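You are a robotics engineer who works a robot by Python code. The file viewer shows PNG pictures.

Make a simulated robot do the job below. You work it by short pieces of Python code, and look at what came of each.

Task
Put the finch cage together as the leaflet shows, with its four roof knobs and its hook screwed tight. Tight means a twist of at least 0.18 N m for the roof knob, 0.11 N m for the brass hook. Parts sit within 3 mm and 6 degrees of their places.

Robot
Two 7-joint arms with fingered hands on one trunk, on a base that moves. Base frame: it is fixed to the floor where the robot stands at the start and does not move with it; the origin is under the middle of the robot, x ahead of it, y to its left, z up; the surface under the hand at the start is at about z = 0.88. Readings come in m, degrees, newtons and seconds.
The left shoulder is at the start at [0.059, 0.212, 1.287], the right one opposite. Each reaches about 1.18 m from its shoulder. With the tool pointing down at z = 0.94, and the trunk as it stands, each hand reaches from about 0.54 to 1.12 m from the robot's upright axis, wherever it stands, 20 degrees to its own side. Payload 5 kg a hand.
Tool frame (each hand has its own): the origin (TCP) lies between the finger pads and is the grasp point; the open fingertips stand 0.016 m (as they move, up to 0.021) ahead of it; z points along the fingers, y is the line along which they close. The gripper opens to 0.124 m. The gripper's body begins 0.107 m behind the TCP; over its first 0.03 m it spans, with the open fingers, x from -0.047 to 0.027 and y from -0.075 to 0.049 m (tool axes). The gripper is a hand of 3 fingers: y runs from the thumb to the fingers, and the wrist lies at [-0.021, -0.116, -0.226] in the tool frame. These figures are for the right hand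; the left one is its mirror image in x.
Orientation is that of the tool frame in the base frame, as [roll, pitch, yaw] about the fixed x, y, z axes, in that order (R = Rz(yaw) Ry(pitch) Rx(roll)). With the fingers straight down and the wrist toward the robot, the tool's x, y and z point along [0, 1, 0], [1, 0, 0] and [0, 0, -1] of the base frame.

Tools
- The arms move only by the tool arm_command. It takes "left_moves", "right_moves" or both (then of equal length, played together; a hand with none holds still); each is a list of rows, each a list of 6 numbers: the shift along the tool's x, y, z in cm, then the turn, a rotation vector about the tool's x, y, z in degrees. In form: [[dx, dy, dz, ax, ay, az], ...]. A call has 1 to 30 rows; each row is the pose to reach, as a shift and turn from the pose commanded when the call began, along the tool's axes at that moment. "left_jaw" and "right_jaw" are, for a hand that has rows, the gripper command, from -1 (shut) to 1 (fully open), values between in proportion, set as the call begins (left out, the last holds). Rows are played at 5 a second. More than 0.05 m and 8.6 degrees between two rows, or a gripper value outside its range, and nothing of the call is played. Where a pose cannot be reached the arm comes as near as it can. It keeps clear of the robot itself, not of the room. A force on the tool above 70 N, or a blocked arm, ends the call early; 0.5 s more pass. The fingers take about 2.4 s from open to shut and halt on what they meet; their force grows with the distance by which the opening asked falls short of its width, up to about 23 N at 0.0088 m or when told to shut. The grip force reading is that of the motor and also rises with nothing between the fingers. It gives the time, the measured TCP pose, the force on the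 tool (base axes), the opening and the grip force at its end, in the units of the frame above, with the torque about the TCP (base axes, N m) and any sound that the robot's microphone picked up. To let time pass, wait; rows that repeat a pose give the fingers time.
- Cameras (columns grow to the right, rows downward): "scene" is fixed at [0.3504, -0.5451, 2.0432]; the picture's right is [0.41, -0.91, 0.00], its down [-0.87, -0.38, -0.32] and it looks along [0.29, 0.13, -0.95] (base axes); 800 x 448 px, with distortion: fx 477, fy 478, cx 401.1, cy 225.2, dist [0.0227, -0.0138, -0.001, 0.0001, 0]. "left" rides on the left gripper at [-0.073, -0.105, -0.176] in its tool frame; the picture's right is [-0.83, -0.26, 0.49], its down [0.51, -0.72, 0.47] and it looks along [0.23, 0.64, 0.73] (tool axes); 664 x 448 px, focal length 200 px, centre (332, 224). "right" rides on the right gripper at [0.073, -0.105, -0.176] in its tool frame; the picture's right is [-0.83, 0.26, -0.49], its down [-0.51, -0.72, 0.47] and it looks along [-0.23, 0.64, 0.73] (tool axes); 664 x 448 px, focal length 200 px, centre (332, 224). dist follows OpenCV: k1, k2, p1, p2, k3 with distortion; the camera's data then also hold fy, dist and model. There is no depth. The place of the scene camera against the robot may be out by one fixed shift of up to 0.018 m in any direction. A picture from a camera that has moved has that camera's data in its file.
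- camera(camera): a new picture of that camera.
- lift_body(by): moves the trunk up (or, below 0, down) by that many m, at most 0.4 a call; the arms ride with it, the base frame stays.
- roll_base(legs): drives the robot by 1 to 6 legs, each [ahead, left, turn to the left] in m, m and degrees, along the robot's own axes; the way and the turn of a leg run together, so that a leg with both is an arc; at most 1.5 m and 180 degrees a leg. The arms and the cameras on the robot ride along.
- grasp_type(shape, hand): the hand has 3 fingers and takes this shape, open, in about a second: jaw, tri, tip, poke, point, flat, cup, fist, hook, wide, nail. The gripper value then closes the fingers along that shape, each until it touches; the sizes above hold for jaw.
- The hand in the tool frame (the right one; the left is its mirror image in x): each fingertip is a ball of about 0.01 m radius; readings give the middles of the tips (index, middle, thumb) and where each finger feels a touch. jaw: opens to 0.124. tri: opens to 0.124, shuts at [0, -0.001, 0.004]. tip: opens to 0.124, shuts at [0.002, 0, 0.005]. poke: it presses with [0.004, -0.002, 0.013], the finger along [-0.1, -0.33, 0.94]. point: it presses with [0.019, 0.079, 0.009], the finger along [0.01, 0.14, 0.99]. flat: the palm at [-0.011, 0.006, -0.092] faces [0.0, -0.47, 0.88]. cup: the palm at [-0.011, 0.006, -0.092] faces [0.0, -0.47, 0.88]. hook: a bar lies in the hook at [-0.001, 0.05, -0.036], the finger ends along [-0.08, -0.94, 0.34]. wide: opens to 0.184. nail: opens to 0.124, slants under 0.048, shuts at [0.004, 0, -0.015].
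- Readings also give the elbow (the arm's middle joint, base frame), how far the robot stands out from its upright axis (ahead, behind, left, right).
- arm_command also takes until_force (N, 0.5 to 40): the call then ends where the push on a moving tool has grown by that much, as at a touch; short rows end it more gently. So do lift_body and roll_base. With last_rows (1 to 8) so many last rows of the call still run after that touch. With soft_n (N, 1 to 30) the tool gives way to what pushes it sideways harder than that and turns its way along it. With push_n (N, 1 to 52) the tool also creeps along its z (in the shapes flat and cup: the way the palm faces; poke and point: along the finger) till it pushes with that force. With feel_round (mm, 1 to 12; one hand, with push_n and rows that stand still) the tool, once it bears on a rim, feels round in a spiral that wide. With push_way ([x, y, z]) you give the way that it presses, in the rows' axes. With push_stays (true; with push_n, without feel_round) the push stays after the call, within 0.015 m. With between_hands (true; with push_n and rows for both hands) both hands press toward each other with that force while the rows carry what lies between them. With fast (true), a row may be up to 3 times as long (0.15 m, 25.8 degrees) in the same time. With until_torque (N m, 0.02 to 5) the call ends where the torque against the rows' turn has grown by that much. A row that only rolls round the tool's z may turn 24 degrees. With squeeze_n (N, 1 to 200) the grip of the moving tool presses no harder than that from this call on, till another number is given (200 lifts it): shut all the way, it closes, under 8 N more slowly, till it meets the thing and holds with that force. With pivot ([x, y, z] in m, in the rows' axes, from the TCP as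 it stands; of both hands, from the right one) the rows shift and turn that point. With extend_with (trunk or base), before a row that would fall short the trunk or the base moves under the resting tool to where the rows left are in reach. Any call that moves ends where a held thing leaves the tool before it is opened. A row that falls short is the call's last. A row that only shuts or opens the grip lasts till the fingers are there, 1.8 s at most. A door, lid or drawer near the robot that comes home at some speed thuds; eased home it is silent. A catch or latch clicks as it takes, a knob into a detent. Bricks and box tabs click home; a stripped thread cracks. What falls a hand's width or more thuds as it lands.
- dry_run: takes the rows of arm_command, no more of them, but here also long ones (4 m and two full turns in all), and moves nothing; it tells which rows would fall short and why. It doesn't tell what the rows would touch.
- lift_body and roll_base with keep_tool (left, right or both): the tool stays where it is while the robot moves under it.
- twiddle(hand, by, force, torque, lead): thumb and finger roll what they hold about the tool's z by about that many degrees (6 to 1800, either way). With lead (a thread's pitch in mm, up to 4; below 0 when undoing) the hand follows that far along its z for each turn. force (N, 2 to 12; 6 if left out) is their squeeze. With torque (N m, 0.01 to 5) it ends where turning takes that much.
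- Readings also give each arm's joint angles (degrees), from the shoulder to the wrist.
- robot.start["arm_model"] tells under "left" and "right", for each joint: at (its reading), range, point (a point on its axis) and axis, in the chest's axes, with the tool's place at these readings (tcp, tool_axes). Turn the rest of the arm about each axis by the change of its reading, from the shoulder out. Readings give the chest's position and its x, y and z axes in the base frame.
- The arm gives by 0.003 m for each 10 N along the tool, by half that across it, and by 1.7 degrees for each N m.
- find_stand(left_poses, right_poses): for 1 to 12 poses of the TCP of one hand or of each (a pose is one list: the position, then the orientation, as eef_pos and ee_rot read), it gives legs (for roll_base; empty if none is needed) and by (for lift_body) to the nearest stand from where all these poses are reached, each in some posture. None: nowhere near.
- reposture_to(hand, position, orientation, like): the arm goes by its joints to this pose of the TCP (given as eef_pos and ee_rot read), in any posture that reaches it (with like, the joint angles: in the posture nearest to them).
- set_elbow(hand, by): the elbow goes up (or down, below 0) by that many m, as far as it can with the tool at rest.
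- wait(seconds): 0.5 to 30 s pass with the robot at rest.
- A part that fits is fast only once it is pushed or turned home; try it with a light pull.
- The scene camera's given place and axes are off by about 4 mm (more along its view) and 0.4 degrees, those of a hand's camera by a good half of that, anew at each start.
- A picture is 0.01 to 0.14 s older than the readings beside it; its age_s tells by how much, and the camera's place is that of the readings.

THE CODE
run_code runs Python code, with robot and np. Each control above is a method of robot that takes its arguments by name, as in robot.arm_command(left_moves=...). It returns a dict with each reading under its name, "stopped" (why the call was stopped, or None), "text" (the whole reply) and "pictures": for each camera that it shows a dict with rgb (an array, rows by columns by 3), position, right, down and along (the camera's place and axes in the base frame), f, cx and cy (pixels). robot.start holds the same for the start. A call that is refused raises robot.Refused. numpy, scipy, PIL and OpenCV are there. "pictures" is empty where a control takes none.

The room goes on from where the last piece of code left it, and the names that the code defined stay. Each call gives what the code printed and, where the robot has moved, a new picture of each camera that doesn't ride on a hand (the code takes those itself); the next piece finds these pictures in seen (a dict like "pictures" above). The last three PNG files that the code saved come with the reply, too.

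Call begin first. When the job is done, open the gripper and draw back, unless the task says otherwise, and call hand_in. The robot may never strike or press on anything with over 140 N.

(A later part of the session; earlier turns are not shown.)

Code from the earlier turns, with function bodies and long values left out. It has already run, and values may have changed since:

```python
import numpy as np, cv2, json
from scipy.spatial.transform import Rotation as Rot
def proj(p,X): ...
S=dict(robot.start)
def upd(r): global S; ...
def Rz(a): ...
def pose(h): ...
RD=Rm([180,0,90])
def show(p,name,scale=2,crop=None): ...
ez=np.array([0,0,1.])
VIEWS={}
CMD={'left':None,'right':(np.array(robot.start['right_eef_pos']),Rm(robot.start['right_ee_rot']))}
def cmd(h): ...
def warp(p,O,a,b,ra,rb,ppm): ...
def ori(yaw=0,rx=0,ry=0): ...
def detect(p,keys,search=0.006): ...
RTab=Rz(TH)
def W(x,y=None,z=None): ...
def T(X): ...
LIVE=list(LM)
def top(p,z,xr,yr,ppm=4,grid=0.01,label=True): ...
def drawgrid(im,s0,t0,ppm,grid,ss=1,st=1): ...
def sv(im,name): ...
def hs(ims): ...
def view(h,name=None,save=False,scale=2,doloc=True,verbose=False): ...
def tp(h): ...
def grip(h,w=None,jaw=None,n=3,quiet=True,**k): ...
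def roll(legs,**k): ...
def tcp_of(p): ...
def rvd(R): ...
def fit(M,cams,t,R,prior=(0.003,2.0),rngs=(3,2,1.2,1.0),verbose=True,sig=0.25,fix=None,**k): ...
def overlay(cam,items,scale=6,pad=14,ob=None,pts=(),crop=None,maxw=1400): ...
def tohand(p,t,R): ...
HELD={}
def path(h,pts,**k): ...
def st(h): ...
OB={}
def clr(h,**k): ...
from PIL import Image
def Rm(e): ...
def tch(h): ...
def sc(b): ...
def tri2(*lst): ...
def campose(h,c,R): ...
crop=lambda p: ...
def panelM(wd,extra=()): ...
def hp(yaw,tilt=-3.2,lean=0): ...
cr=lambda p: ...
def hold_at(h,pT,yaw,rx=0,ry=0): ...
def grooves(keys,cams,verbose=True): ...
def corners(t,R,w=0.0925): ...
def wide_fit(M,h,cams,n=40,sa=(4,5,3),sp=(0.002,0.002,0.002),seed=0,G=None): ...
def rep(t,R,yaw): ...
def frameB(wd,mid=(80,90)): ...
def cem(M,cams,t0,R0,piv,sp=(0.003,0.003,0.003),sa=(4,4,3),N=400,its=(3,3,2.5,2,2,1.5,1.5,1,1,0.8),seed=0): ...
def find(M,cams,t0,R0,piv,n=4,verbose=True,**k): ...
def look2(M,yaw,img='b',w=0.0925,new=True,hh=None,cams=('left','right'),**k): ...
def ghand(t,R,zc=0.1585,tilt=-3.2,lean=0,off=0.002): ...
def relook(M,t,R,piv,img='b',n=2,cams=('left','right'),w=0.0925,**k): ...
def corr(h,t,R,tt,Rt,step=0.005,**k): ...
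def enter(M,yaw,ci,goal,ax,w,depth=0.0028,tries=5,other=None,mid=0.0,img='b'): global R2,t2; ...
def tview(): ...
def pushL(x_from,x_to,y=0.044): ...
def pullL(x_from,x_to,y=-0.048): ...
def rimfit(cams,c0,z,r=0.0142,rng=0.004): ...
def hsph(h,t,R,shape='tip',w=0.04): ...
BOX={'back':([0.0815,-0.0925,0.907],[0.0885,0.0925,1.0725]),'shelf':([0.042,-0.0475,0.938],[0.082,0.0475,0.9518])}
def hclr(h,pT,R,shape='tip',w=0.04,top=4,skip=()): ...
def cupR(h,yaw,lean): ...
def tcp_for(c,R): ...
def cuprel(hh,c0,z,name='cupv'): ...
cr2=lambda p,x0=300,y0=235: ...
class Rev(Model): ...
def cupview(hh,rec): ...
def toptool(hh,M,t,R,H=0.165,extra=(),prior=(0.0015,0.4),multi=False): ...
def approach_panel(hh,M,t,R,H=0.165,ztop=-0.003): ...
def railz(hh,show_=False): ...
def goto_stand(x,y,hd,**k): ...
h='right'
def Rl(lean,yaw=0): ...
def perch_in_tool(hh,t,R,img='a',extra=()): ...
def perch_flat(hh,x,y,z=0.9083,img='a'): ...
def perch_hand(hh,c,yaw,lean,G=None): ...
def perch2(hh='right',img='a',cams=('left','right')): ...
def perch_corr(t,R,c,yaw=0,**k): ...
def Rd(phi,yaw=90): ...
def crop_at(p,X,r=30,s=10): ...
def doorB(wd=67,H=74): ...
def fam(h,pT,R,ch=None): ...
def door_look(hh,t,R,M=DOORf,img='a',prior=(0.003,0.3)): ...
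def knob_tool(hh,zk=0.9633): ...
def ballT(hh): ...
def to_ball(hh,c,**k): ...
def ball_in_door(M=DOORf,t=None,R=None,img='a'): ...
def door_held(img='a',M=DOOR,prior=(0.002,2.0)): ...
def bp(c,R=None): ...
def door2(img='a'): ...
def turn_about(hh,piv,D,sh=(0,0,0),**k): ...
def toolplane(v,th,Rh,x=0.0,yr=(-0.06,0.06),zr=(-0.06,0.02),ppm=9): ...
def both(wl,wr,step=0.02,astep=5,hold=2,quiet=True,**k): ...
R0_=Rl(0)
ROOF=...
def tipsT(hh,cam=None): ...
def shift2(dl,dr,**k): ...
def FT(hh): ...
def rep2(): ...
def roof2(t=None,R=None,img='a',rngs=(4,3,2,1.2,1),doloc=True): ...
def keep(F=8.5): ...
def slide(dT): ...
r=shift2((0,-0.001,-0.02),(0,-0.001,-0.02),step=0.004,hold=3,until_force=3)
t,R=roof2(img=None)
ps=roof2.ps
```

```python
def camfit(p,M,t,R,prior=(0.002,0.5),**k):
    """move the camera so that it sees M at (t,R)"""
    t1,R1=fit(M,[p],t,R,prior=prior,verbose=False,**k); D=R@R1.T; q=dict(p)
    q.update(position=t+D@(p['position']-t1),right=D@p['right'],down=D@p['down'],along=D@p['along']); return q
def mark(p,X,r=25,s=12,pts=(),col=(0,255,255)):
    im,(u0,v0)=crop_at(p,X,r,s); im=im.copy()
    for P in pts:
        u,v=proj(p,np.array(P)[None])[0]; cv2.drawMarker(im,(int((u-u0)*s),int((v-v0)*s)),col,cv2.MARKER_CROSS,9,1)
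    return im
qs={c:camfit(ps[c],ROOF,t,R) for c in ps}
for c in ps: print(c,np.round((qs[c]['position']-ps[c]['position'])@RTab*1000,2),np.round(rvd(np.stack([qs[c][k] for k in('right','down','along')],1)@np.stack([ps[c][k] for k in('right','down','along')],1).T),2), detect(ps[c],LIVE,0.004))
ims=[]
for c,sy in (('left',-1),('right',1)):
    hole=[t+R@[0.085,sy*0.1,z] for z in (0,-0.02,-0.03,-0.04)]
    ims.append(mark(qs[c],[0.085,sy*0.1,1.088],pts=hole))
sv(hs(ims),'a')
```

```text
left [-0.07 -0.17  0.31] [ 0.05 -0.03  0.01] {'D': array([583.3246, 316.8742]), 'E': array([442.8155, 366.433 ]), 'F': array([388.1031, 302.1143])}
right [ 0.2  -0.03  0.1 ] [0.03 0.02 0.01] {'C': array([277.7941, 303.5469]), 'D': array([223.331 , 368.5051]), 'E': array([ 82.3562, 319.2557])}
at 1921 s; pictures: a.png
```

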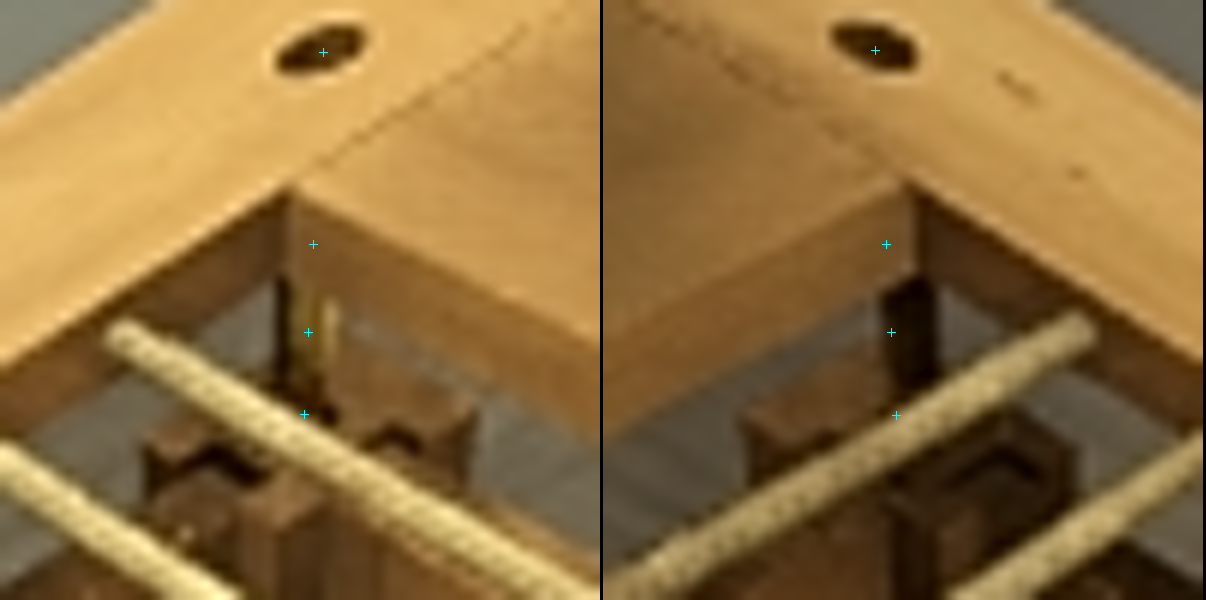

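```python
def corr2(t,R,tt,Rt,gain=1.0,**k):
    D=Rot.from_rotvec(np.radians(rvd(Rt@R.T))*gain).as_matrix(); w=[]
    for c in ('left','right'):
        tc,Rc=cmd(c); w.append((tt+D@(tc-t),D@Rc))
    k.setdefault('hold',3); k.setdefault('step',0.002); return both(*w,astep=0.5,**k)
def rods(t,R,img='b'):
    ps=roof2.ps; qs={c:camfit(ps[c],ROOF,t,R) for c in ps}; ims=[]
    for c,sy in (('left',-1),('right',1)):
        top_=t+R@[0.085,sy*0.1,-0.01]; ims.append(mark(qs[c],[0.085,sy*0.1,1.088],r=18,s=10,pts=[top_+ez*(z-top_[2]) for z in (1.09,1.085,1.08,1.075)]))
    for c,sy in (('left',1),('right',-1)): ims.append(crop_at(qs[c],T(t+R@[-0.085,sy*0.1,0]),12,15)[0])
    sv(hs(ims),img); print('  holes',[np.round((T(t+R@[sx*0.085,sy*0.1,-0.01])-[sx*0.085,sy*0.1,0])*1000,1).tolist() for sx in(-1,1) for sy in (1,-1)])
r=corr2(t,R,W(0.0002,0,1.1085),RTab,until_force=2.5); rep2()
t,R=roof2(img=None); rods(t,R)
```

```text
left [0.0002 0.1241 1.1083] F [-0.15  8.21 -0.78] tips [0.0014, 0.0529, 0.0052] [0.0044, -0.0542, 0.0034] touch [[-0.0061, 0.0542, 0.0003], None, [-0.0064, -0.0548, 0.0006]]
   right [ 0.0004 -0.1229  1.108 ] F [ 0.08 -8.44 -0.73] tips [-0.0026, 0.0531, 0.0054] [-0.0047, -0.0535, 0.0036] touch [[0.0053, 0.0539, -0.0005], None, [0.0054, -0.0554, -0.0004]]
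  roof [0.0002 0.0006 1.1088] [ 0.18  0.01 -0.06] in L [-123.6   -1.    -0.7] in R [124.   -1.2  -0. ] [425, 438] [2, 3]
  holes [[0.3, 0.8, 1099.1], [0.1, 0.8, 1098.5], [0.3, 0.6, 1099.1], [0.1, 0.5, 1098.4]]
at 1923 s; pictures: scene, b.png
```

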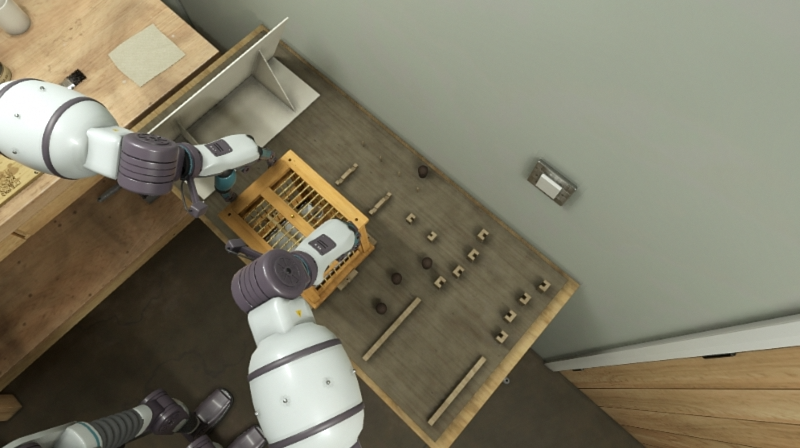

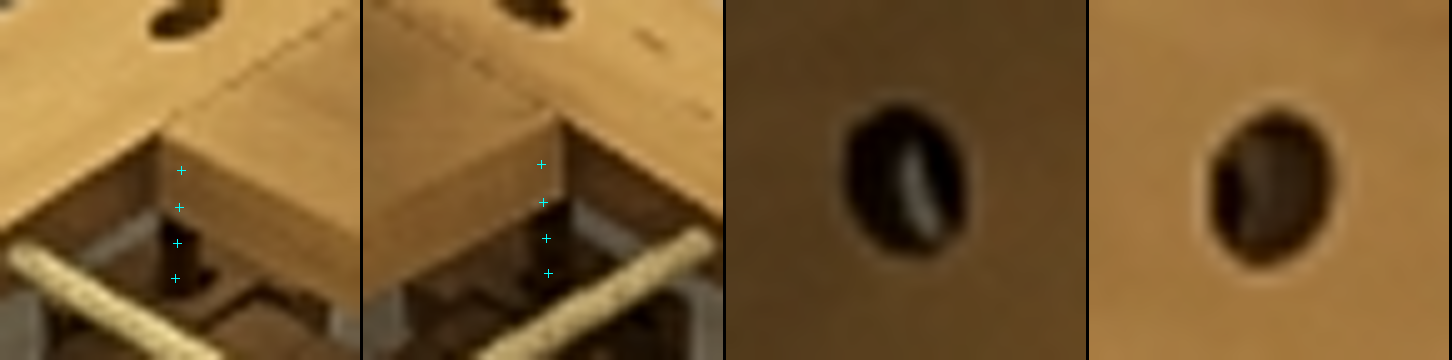

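```python
r=corr2(t,R,W(0.0001,0.0,1.1075),RTab,gain=0.6,until_force=2.5)
r=shift2((0,0,-0.008),(0,0,-0.008),step=0.0008,hold=3,until_force=2.2); rep2()
t,R=roof2(img=None); rods(t,R)
```

```text
left [0.0014 0.1233 1.098 ] F [ 0.07  7.59 -1.12] tips [0.0014, 0.0529, 0.0052] [0.004, -0.0548, 0.0029] touch [[-0.0061, 0.0538, 0.0006], None, [-0.0065, -0.0547, -0.0001]]
   right [ 0.0018 -0.1234  1.0983] F [ 0.14 -7.87 -0.8 ] tips [-0.0026, 0.0531, 0.0054] [-0.0047, -0.0535, 0.0036] touch [[0.0062, 0.0547, 0.0001], None, [0.0064, -0.0548, -0.0007]]
  roof [ 0.0001 -0.0002  1.0993] [ 0.21  0.08 -0.22] in L [-123.9   -1.8   -0.7] in R [124.4  -0.5   0.3] [429, 436] [2, 3]
  holes [[0.5, 0.2, 1089.7], [-0.3, 0.2, 1089.0], [0.4, -0.5, 1089.5], [-0.3, -0.5, 1088.8]]
at 1927 s; pictures: scene, b.png
```

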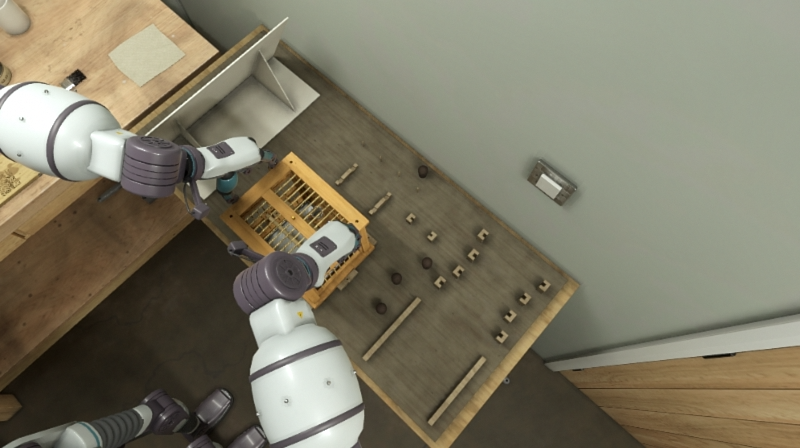

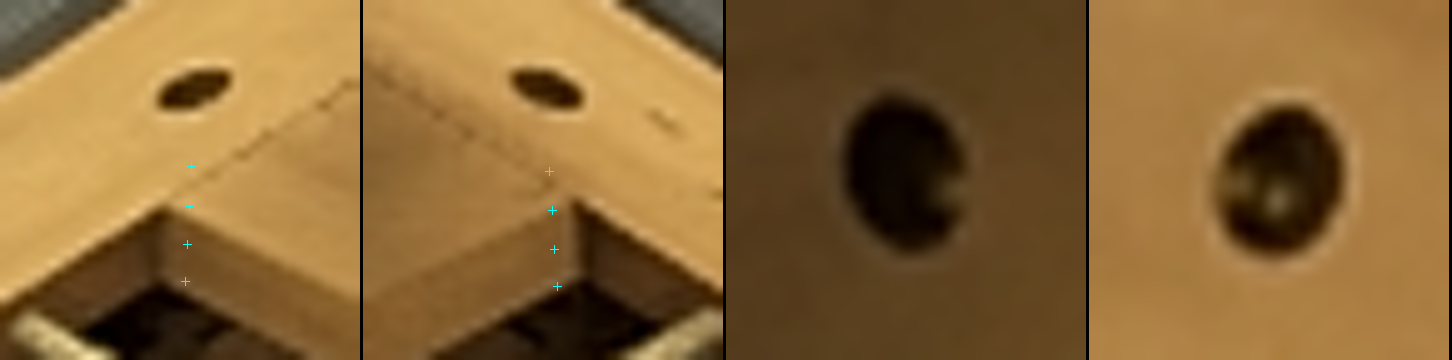

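```python
r=shift2((0,0,-0.018),(0,0,-0.018),step=0.001,hold=3,until_force=2.5); rep2()
t,R=roof2(); rods(t,R)
```

```text
stopped in row 18 (right hand): the force on the tool changed by as much as was asked; the commanded pose now lies on the row's line, as far along as the tool got
   left [0.0006 0.1249 1.0828] F [-0.95  4.11  0.3 ] tips [0.0007, 0.0541, 0.0046] [0.0029, -0.0551, 0.0031] touch [[-0.0069, 0.0533, 0.0003], None, [-0.0072, -0.0546, 0.0003]]
   right [ 0.0021 -0.1237  1.0819] F [-0.6  -7.05  1.6 ] tips [-0.0001, 0.0548, 0.0052] [-0.0034, -0.0539, 0.004] touch [[0.0069, 0.0546, -0.0005], None, [0.0056, -0.0557, 0.0003]]
  roof [0.0005 0.0006 1.0831] [-0.1   0.04  0.02] in L [-124.7   -1.3   -0.9] in R [125.1  -0.9  -0. ] [438, 435] [2, 2]
  holes [[0.4, 0.6, 1073.0], [0.5, 0.6, 1073.4], [0.4, 0.6, 1072.9], [0.5, 0.6, 1073.2]]
at 1931 s; pictures: scene, a.png, b.png
```

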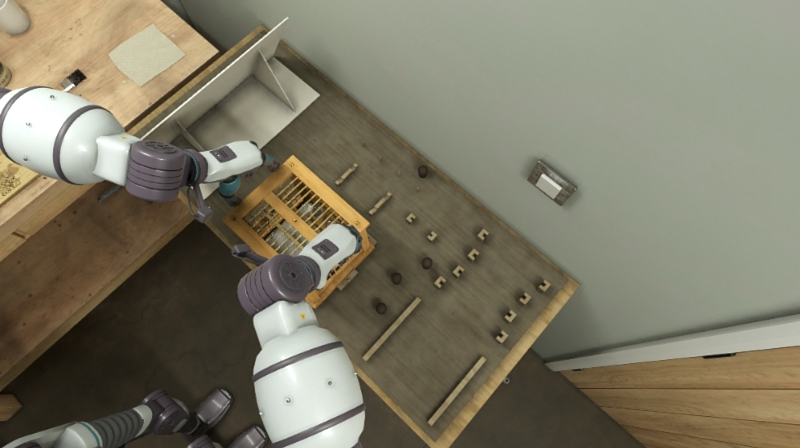

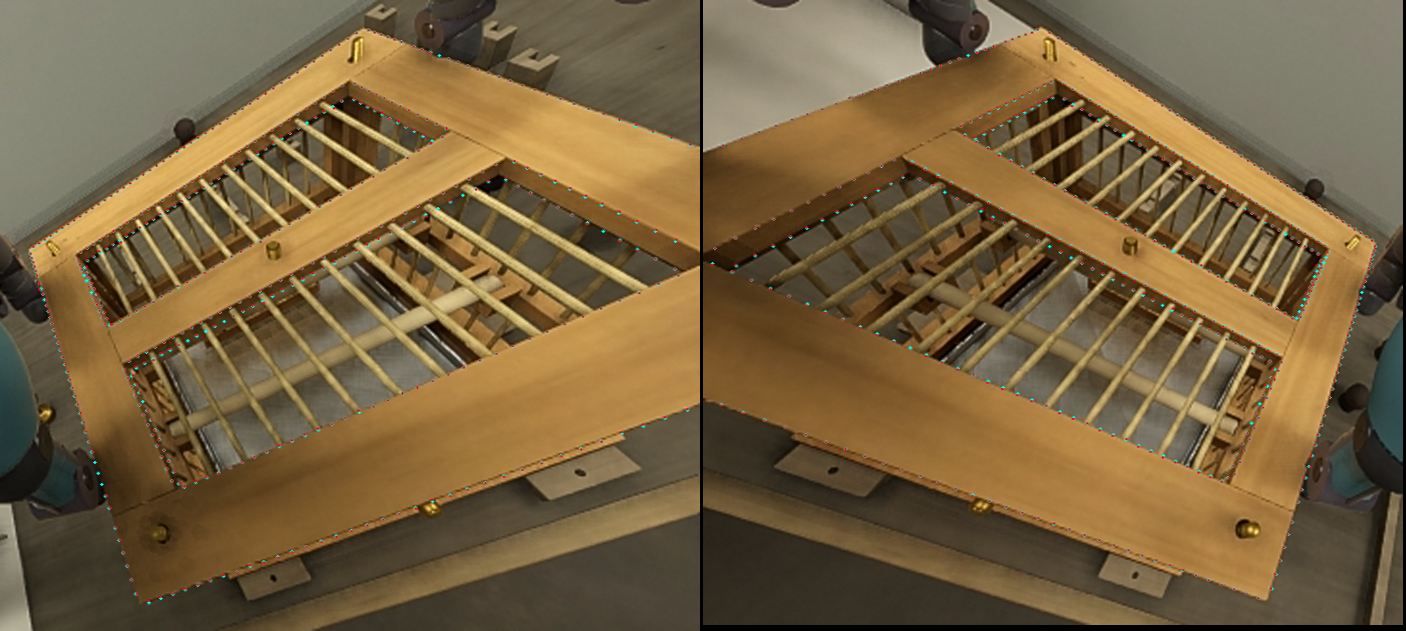

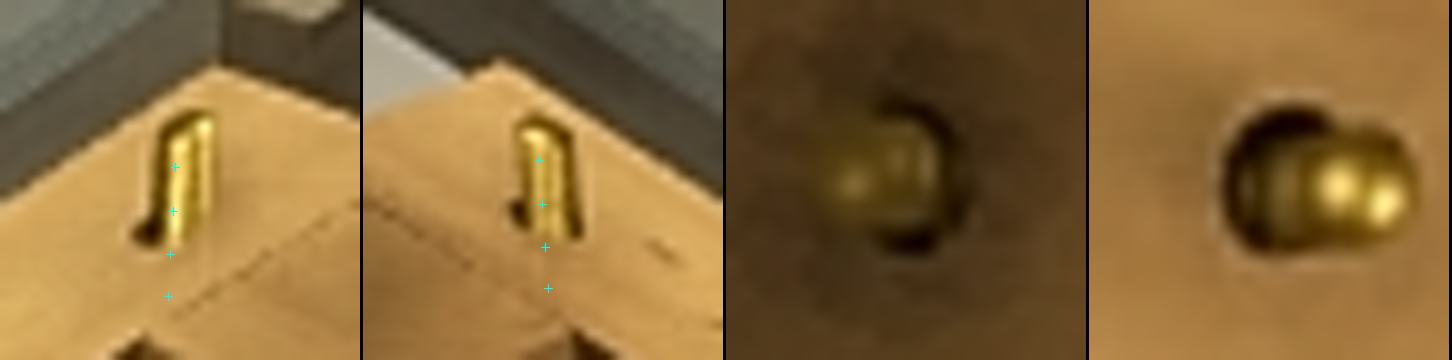

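```python
for c in ('left','right'): CMD[c]=(pose(c)[0],R0_)
r=shift2((0,0.016,0),(0,-0.016,0),step=0.002,hold=2); rep2()
r=shift2((0,0.01,0.06),(0,-0.03,0.07),step=0.015,hold=2)
BOX['roof']=([-0.103,-0.118,1.073],[0.103,0.118,1.0835]); OB['roof']=np.array([[x,y,1.083] for x in np.linspace(-0.103,0.103,15) for y in np.linspace(-0.118,0.118,17)])
ps={c:view(c) for c in ('left','right')}; t,R=fit(ROOF,list(ps.values()),W(0,0,1.0833),RTab); print(T(t),rvd(RTab.T@R))
VIEWS['rf_l'],VIEWS['rf_r']=ps['left'],ps['right']
show(ps['left'],'a',2)
import glob,os; print(sorted(glob.glob('*.png')), [k for k in VIEWS])
```

```text
left [0.0012 0.1404 1.0818] F [ 0.08 -0.24  0.14] tips [0.0, 0.0551, 0.005] [0.0005, -0.0553, 0.0029] touch None
   right [ 0.0015 -0.1388  1.0833] F [ 0.48 -0.08  0.32] tips [-0.0004, 0.055, 0.0046] [0.0004, -0.0556, 0.0037] touch None
  fit n [450, 423] med 0.21 d [ 0.4 -0.2  0.1] [0.2  0.17 0.09] sd [0.03 0.06 0.04] [0.04 0.03 0.02]
[ 0.0004 -0.0002  1.0834] [0.2015 0.1683 0.0877]
['C1.png', 'C5.png', 'L1.png', 'L1c.png', 'L2.png', 'La.png', 'Lb.png', 'Lc.png', 'Lj.png', 'Ll.png', 'Rb.png', 'Rd.png', 'Rm.png', 'Rn.png', 'Ro.png', 'T1.png', 'T2.png', 'a.png', 'b.png', 'b1.png', 'b2.png', 'c.png', 'c1.png', 'dots.png', 'h.png', 'k1.png', 'k2.png', 'k3.png', 'k4.png', 'k7.png', 'l.png', 'l.png.png', 'leaf01.png', 'leaf02.png', 'leaf10.png', 'leaf11.png', 'leaf12.png', 'leaf20.png', 'leaf21.png', 'leaf22.png', 'leaf30.png', 'leaf31.png', 'leaf32.png', 'left.png', 'r.png', 'r.png.png', 'raw22.png', 'rect.png', 'right.png', 's.png', 'scene.png', 't1.png', 't2.png', 't3.png', 'w1.png', 'w2.png'] ['La', 'Lb', 'Lc', 'Ld', 'Ra', 'Rb', 'Rc', 'Rd', 'Re', 'left0', 'right0', 'Rf', 'Rg', 'Ri', 'Rj', 'Rk', 'Rl', 'Rm', 'Rn', 'Ro', 'Le', 'Lf', 'Lg', 'Lh', 'Li', 'Lj', 'Lk',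 'Ll', 'Lm', 'h', 'left', 'right', 'last_right', 'Rp', 'C1', 'C2', 'C3', 'C4', 'C5', 'C6', 'T1', 'T2', 'r.png', 'l.png', 'r', 'l', 't1', 'k1', 'k2', 'k3', 'k4', 'k5', 'k6', 'k7', 'shelfL', 'c1', 'b1', 'b2', 'w1', 'w2', 'cupv', 'cr1', 'cr2', 'cr3', 'cr4', 'pe1', 'fr1', 'fr2', 'fr3', 'do1', 'do2', 'do3', 'ro1', 'rf_l', 'rf_r']
at 1935 s; pictures: scene, a.png
```

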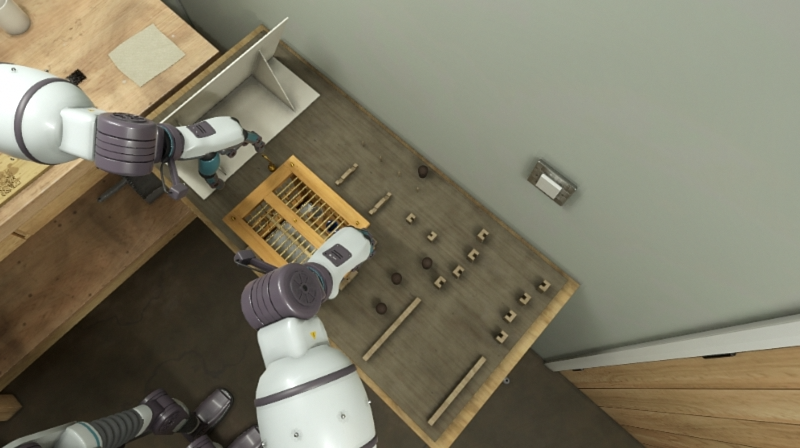

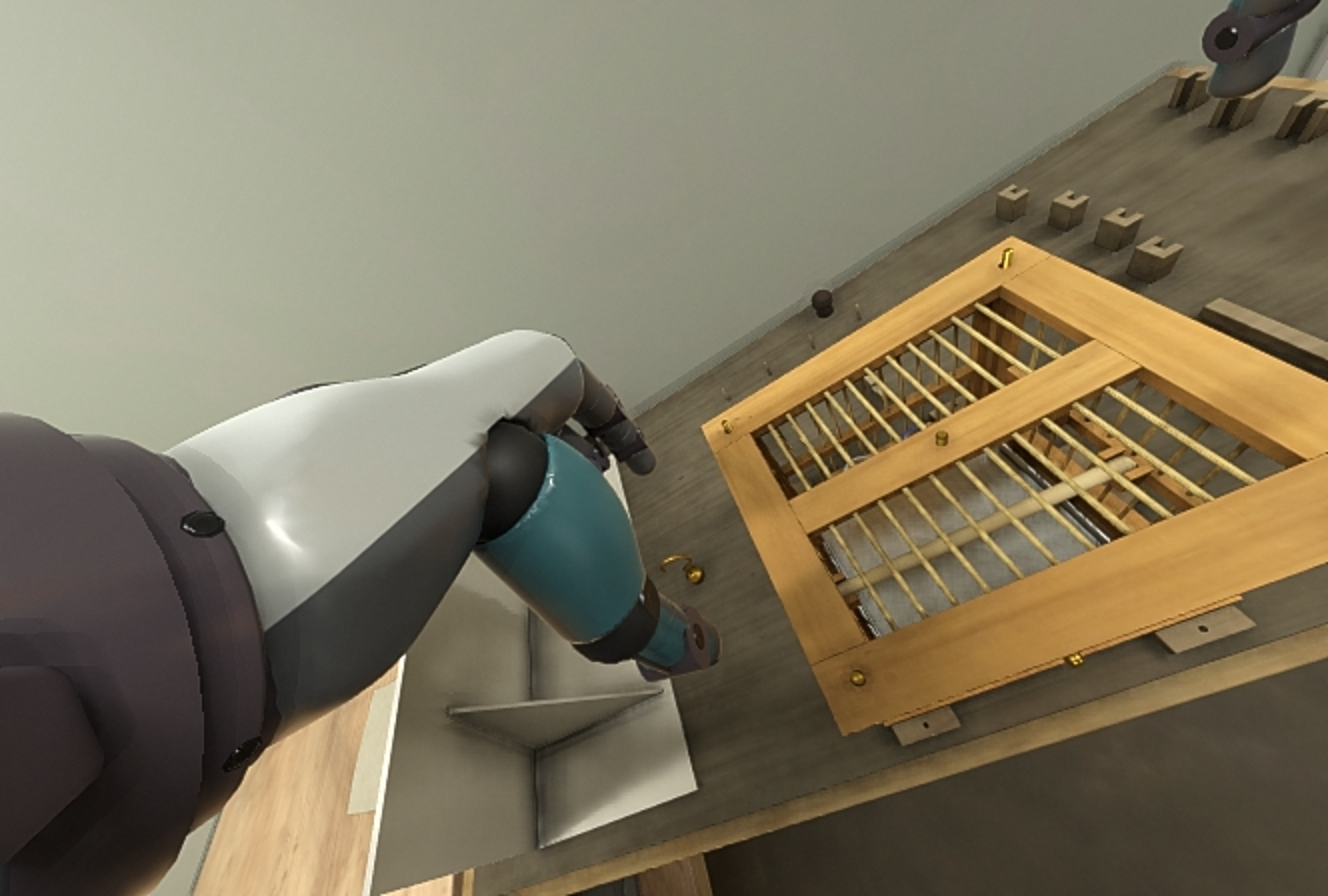

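View /tmp

```text
4.0K	/tmp
```

```python
ims={k:np.array(Image.open(k+'.png').convert('RGB')) for k in ['leaf20','leaf21','leaf22','leaf30','leaf31','leaf32','rect']}
print({k:v.shape for k,v in ims.items()})
rs=lambda im,w=660:cv2.resize(im,(w,int(im.shape[0]*w/im.shape[1])),interpolation=cv2.INTER_AREA)
sv(hs([rs(ims['leaf30']),rs(ims['leaf31'])]),'a'); sv(hs([rs(ims['leaf32']),rs(ims['leaf22'])]),'b'); sv(ims['rect'],'c')
```

```text
{'leaf20': (872, 1017, 3), 'leaf21': (873, 1017, 3), 'leaf22': (873, 1017, 3), 'leaf30': (872, 1016, 3), 'leaf31': (873, 1016, 3), 'leaf32': (873, 1016, 3), 'rect': (945, 1305, 3)}
at 1935 s; pictures: a.png, b.png, c.png
```

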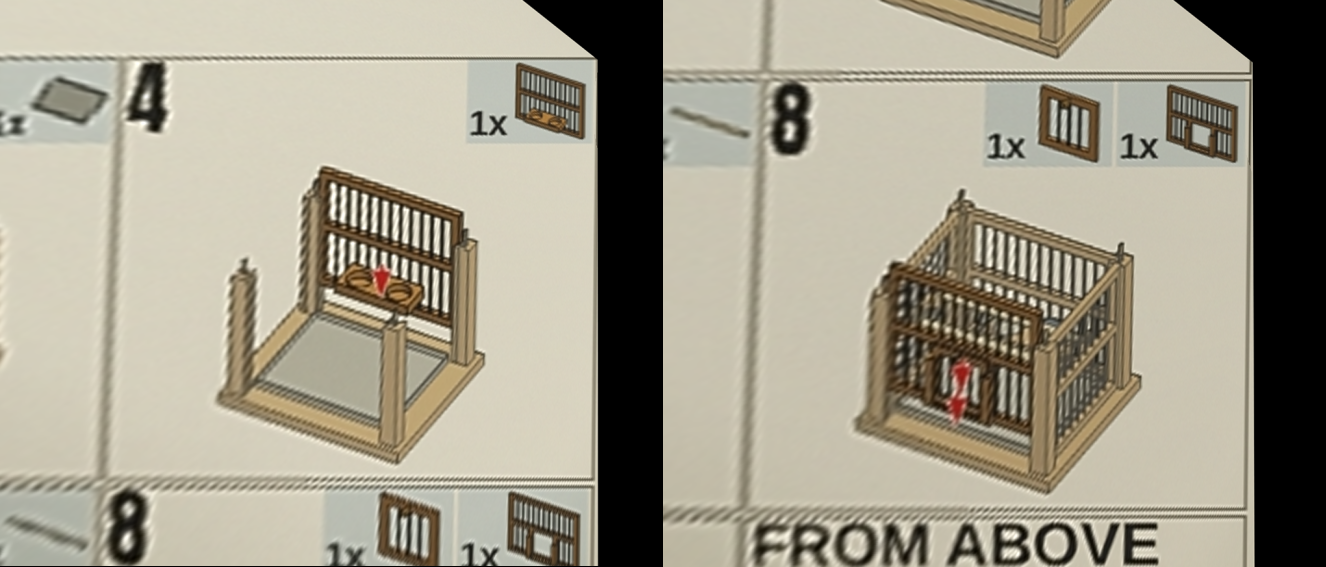

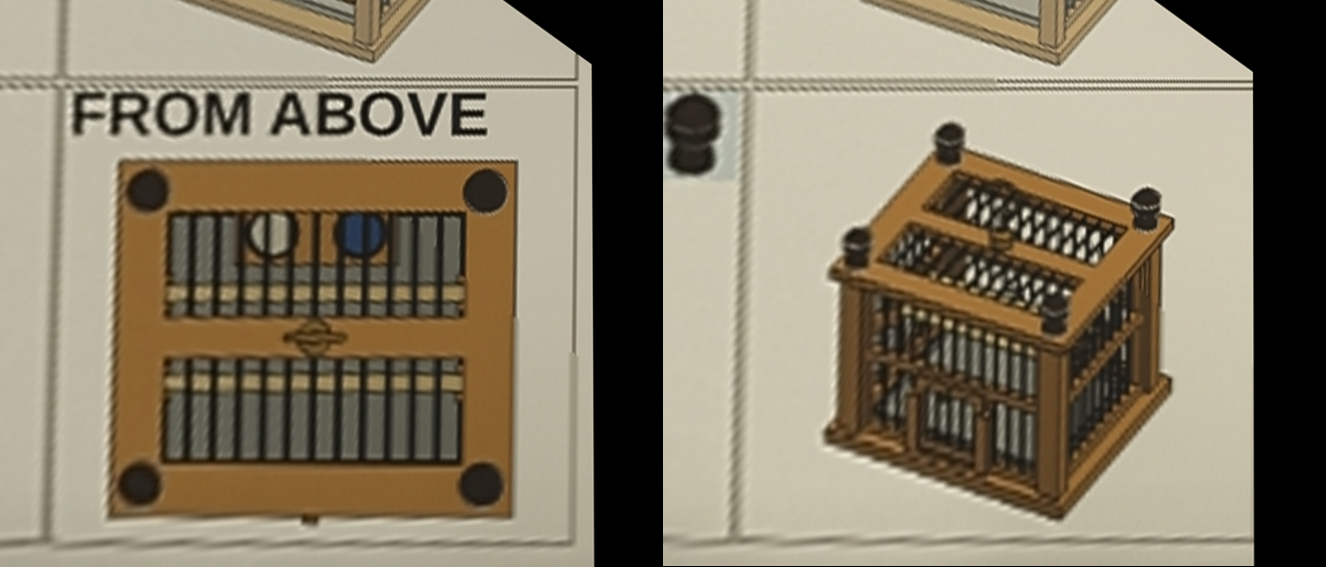

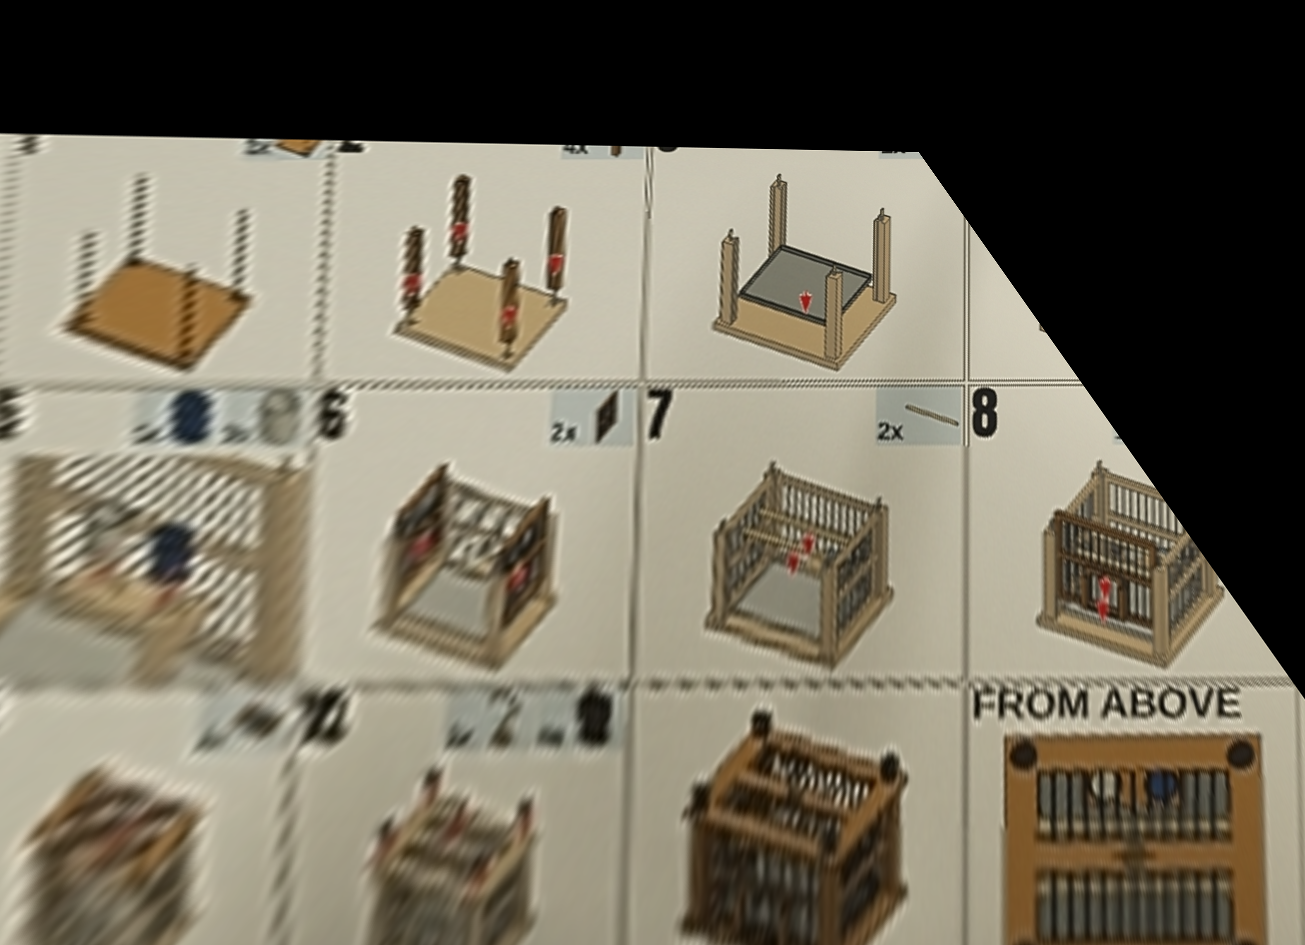

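```python
TRF,RRF=W(0.0004,0.0002,1.0833),RTab.copy()
r=path('left',[([-0.03,0.2,1.25],ori(-25))],step=0.03); grip('left',0.012,n=2)
grip('right',0.04,n=1)
for pT,R in [([0.06,-0.3,0.97],Rl(-20,50)),([0.13,-0.3,0.96],Rl(-35,40)),([0.003,-0.23,0.915],Rl(0,45)),([0.078,-0.21,0.915],Rl(0,55)),([0.15,-0.235,0.915],Rl(0,45))]:
    print(hclr(h,pT,R,'tip',0.04,top=2),fam(h,pT,R))
r=path(h,[([0.0,-0.25,1.14],Rl(0,30)),([0.06,-0.3,0.97],Rl(-20,50))],step=0.025); st(h); clr(h)
a=view(h,'kn1'); print(a.get('nloc')); show(a,'a',2)
```

```text
[(0.1469, 'index', 'roof'), (0.1473, 'index', 'FR')] [(0.98, 24, -0.022, -0.024), (1.01, 42, 0.013, 0.008), (1.05, 8, -0.047, 0.042), (1.14, 58, 0.057, 0.128), (1.19, 57, 0.066, 0.128), (1.26, 39, 0.078, 0.128), (1.32, 18, 0.085, 0.128), (1.35, 0, 0.089, 0.128), (1.35, 0, 0.089, 0.128)]
[(0.1637, 'index', 'roof'), (0.1656, 'index', 'FR')] [(0.98, 38, 0.017, -0.023), (1.0, 47, 0.035, -0.006), (1.06, 11, -0.033, 0.052), (1.11, 54, 0.074, 0.091), (1.17, 29, 0.087, 0.091), (1.22, 2, 0.094, 0.091), (1.23, 0, 0.095, 0.091), (1.23, 0, 0.095, 0.091), (1.26, 7, 0.003, 0.091)]
[(0.0732, 'index', 'sideR'), (0.0776, 'index', 'FR')] [(0.95, 17, -0.018, -0.051), (0.98, 30, 0.02, -0.028), (1.03, 0, -0.046, 0.029), (1.16, 48, 0.08, 0.071), (1.3, 46, 0.101, 0.071), (1.43, 6, 0.112, 0.071)]
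[(0.0427, 'index', 'FR'), (0.0514, 'palmA', 'FR')] [(1.0, 21, -0.022, -0.005), (1.03, 34, 0.011, 0.027), (1.07, 42, 0.027, 0.049), (1.16, 57, 0.053, 0.049), (1.29, 48, 0.077, 0.049), (1.39, 14, 0.089, 0.049), (1.43, 0, 0.091, 0.049), (1.43, 0, 0.091, 0.049)]
[(0.0977, 'index', 'FR'), (0.0989, 'palmA', 'FR')] [(1.04, 33, 0.004, 0.039), (1.06, 39, 0.02, 0.055), (1.1, 8, -0.032, 0.023), (1.16, 59, 0.058, 0.071), (1.23, 0, -0.008, 0.045), (1.29, 48, 0.08, 0.071), (1.38, 14, 0.088, 0.071), (1.41, 0, 0.089, 0.071), (1.41, 0, 0.089, 0.071)]
right [ 0.061  -0.297   0.9696] elbow [-0.45 -0.6   1.23] [61.8, 60.1, -67.3, 86.3, 115.6, -32.0, -52.3] w 0.0402
  clear right [(np.float64(0.127), 'palm', 'table'), (np.float64(0.143), 'wrist', 'table'), (np.float64(0.155), 'cam', 'table')] camself 0.074
3
at 1945 s; pictures: scene, a.png
```

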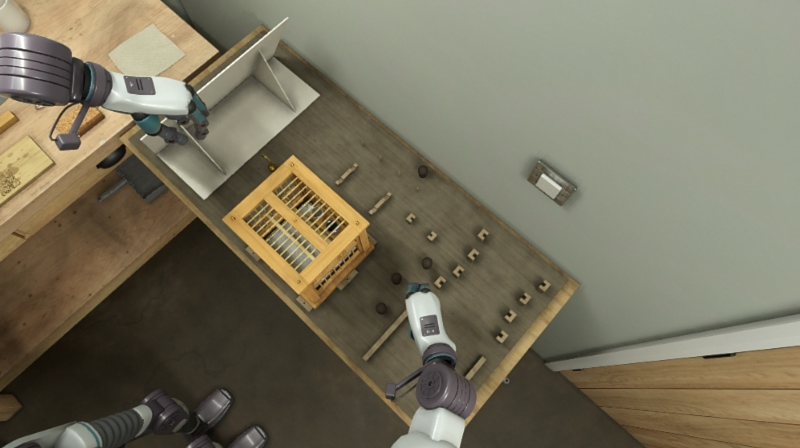

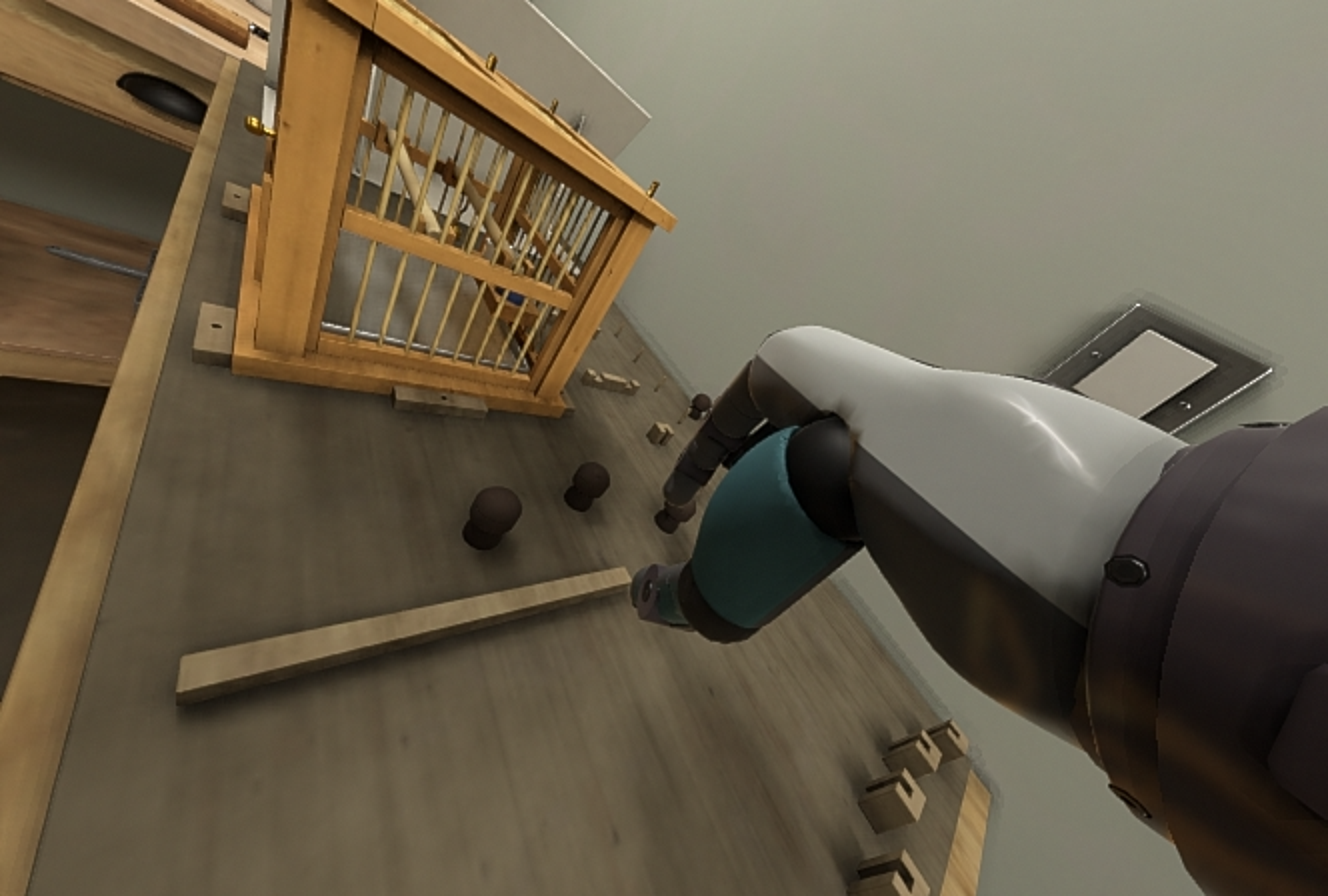

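```python
pT,R=[0.09,-0.3,0.975],Rl(-48,35); print(hclr(h,pT,R,'tip',0.04,top=2),fam(h,pT,R),T(W(pT)+R@[0.073,-0.105,-0.176]))
r=path(h,[(pT,R)],step=0.02,astep=4); clr(h); b=view(h,'kn2'); print(b.get('nloc'))
r=path(h,[([0.12,-0.31,0.99],Rl(-10,30)),([0.14,-0.3,0.975],Rl(8,15))],step=0.02,astep=5); clr(h); c=view(h,'kn3'); print(c.get('nloc'),T(c['position']))
def facing(p,c,hw=0.022,zr=(0.885,0.935),ppm=10):
    C=W(c[0],c[1],0); d=C-p['position']; d[2]=0; d/=np.linalg.norm(d); rt=np.cross(d,ez)
    im=warp(p,C,rt,-ez,(-hw,hw),(-zr[1],-zr[0]),ppm).copy(); im=(255*(im/255.)**0.6).astype(np.uint8); drawgrid(im,-hw,-zr[1],ppm,0.005,1,-1); return im
sv(hs([facing(b,[0.003,-0.23]),facing(b,[0.078,-0.21]),facing(VIEWS['fr2'],[0.003,-0.23])]),'a')
sv(top(c,0.914,(-0.02,0.18),(-0.27,-0.18),5,0.005),'b')
```

```text
[(0.1636, 'index', 'FR'), (0.1645, 'index', 'roof')] [(0.94, 33, 0.024, -0.064), (0.96, 17, -0.013, -0.041), (1.05, 57, 0.084, 0.046), (1.13, 57, 0.099, 0.062), (1.18, 57, 0.107, 0.062), (1.25, 54, 0.114, 0.062), (1.35, 12, 0.117, 0.062), (1.38, 0, 0.116, 0.062), (1.38, 0, 0.116, 0.062)] [-0.1166 -0.3555  1.0147]
  clear right [(np.float64(0.062), 'fore', 'table'), (np.float64(0.063), 'wrist', 'table'), (np.float64(0.069), 'cam', 'table')] camself 0.093
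2
  clear right [(0.129, 'cam', 'roof'), (np.float64(0.131), 'palm', 'table'), (0.145, 'cam', 'postFR')] camself 0.118
2 [ 0.041  -0.2489  1.1637]
at 1951 s; pictures: scene, a.png, b.png
```

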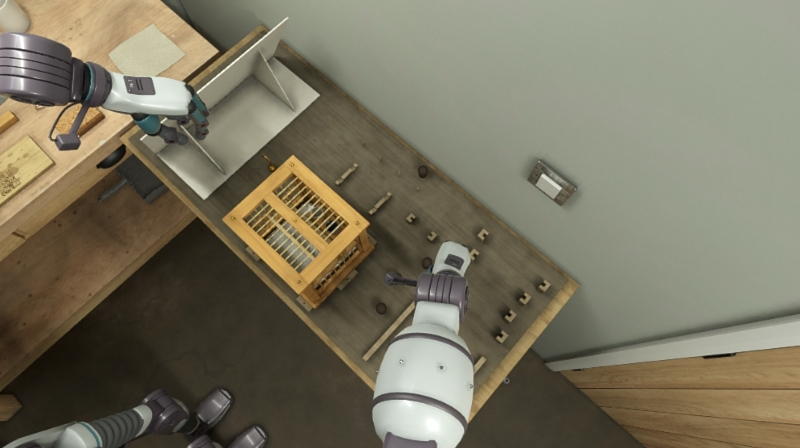

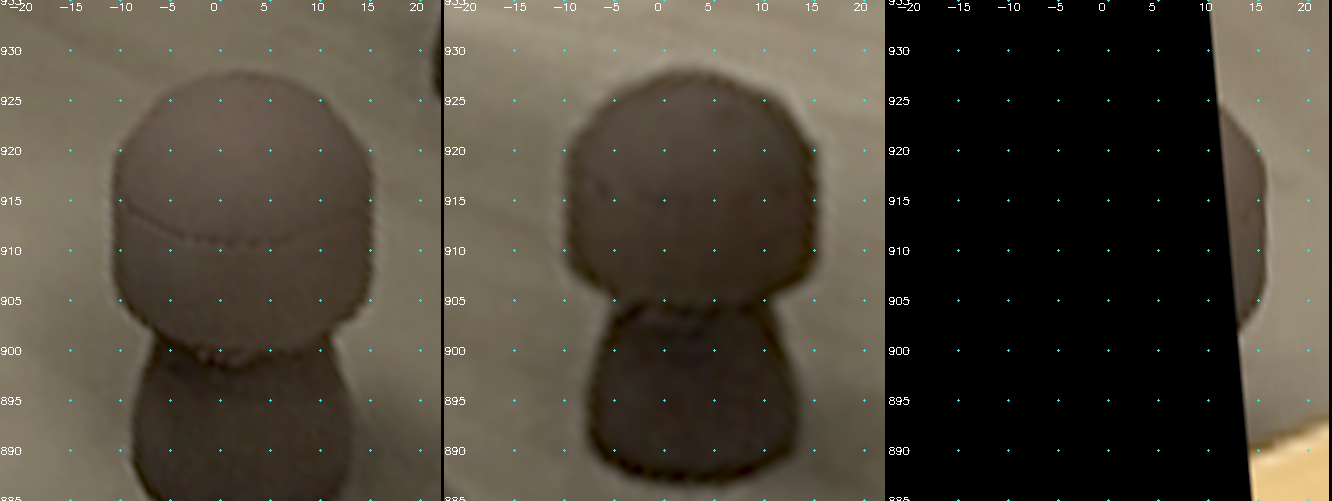

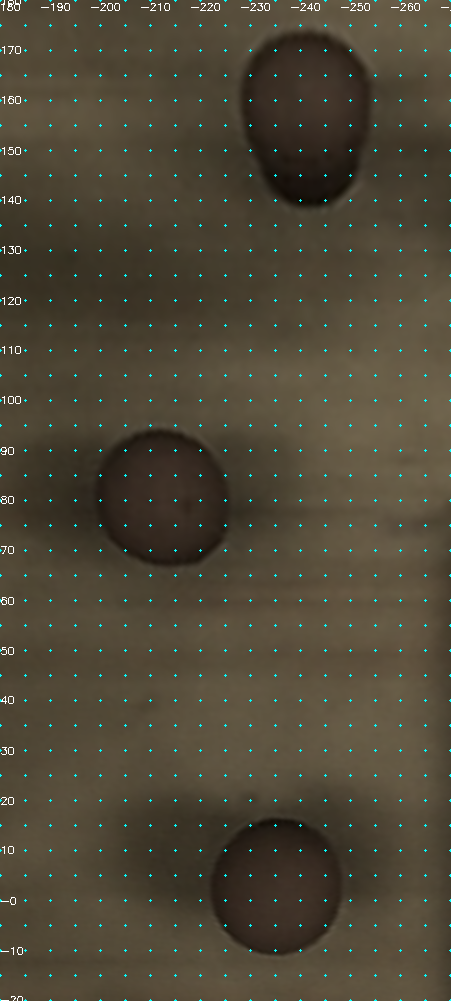

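```python
dome=[(13*np.cos(a0),27+5.7*np.sin(a0),13*np.cos(a1),27+5.7*np.sin(a1)) for a0,a1 in zip(np.radians([0,20,40,60]),np.radians([20,40,60,80]))]
KNOB=Rev([(10.7,0,(1,0),(0,-1)),(13,16.6,(1,0),(0,-1))],[(10.7,0,10.5,3),(10.5,3,8.5,10),(13,16.6,13,27)]+dome,ds=0.0015)
KP={}
for nm,xy in (('K1',(0.003,-0.2352)),('K2',(0.0807,-0.2123)),('K3',(0.160,-0.2415))):
    t,R=fit(KNOB,[a,b,c],W(*xy,0.8933),RTab,prior=(np.array([0.003,0.003,0.0005]),0.02),need=None); KP[nm]=T(t); print(nm,T(t))
sv(hs([overlay(p,[(KNOB,W(KP['K1']),RTab)],pad=10,scale=8) for p in (a,b,c)]),'a')
Rg=Rl(0,45); BK=np.array([0.0008,-0.0003,0.0044])
def kpose(xy,z,R): return T(W(xy[0],xy[1],z)-R@BK)
r=path(h,[(kpose(KP['K1'],1.0,Rg),Rg),(kpose(KP['K1'],0.945,Rg),Rg)],step=0.02,hold=3,until_force=4); st(h); clr(h); tch(h)
def knob_table(hh,k,img='b'):
    p=view(hh); t,R=fit(KNOB,[p],W(k[0],k[1],0.8933),RTab,prior=(np.array([0.003,0.003,0.00002]),0.02),need=None,verbose=False); th,Rh=tcp_of(p)
    tr,Rr=pose(hh); e=T(t)-T(th+Rh@BK); e2=np.r_[k[:2],0.8933]-T(tr+Rr@BK); print('  knob',T(t),'cam err',np.round(e*1000,1),'read err',np.round(e2*1000,1),p.get('nloc'),len(fit.ob[0][0]))
    if img: sv(overlay(p,[(KNOB,t,R)],pad=35,ob=fit.ob[0],scale=8),img)
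    HELD[hh]=tohand(p,t,Rh@RD.T); return e,e2
e,e2=knob_table(h,KP['K1'])
```

```text
fit n [53, 18, 46] med 0.13 d [ 0.1 -0.3 -0.2] [-0. -0. -0.] sd [0.06 0.08 0.14] [0.02 0.02 0.02]
K1 [ 0.0031 -0.2355  0.8931]
  fit n [64, 67, 52] med 0.21 d [-1.1 -0.4  0. ] [-0.  0. -0.] sd [0.1  0.09 0.14] [0.02 0.02 0.02]
K2 [ 0.0796 -0.2127  0.8933]
  fit n [65, 73, 51] med 0.23 d [-2.4  0.1 -0.4] [ 0.  0. -0.] sd [0.14 0.08 0.15] [0.02 0.02 0.02]
K3 [ 0.1576 -0.2414  0.8929]
right [ 0.0045 -0.2355  0.9495] elbow [-0.37 -0.57  1.38] [102.0, 54.5, -120.6, 97.9, 89.6, -25.2, -2.5] w 0.0402
  clear right [(0.073, 'palm', 'roof'), (0.088, 'palm', 'postFR'), (0.088, 'palm', 'sideR')] camself 0.106
  w 0.0402 F 0.1 tips [[0.0006, 0.0293, 0.0051], [-0.0126, -0.0038, -0.0576], [0.0006, -0.0298, 0.0031]] touch None force [0.12, 0.0, -0.11] [-0.04, 0.0, 0.03]
  knob [ 0.0031 -0.2356  0.8933] cam err [ -1.1  -1.2 -53.2] read err [ -0.6  -0.3 -51.8] 3 46
at 1960 s; pictures: scene, a.png, b.png
```

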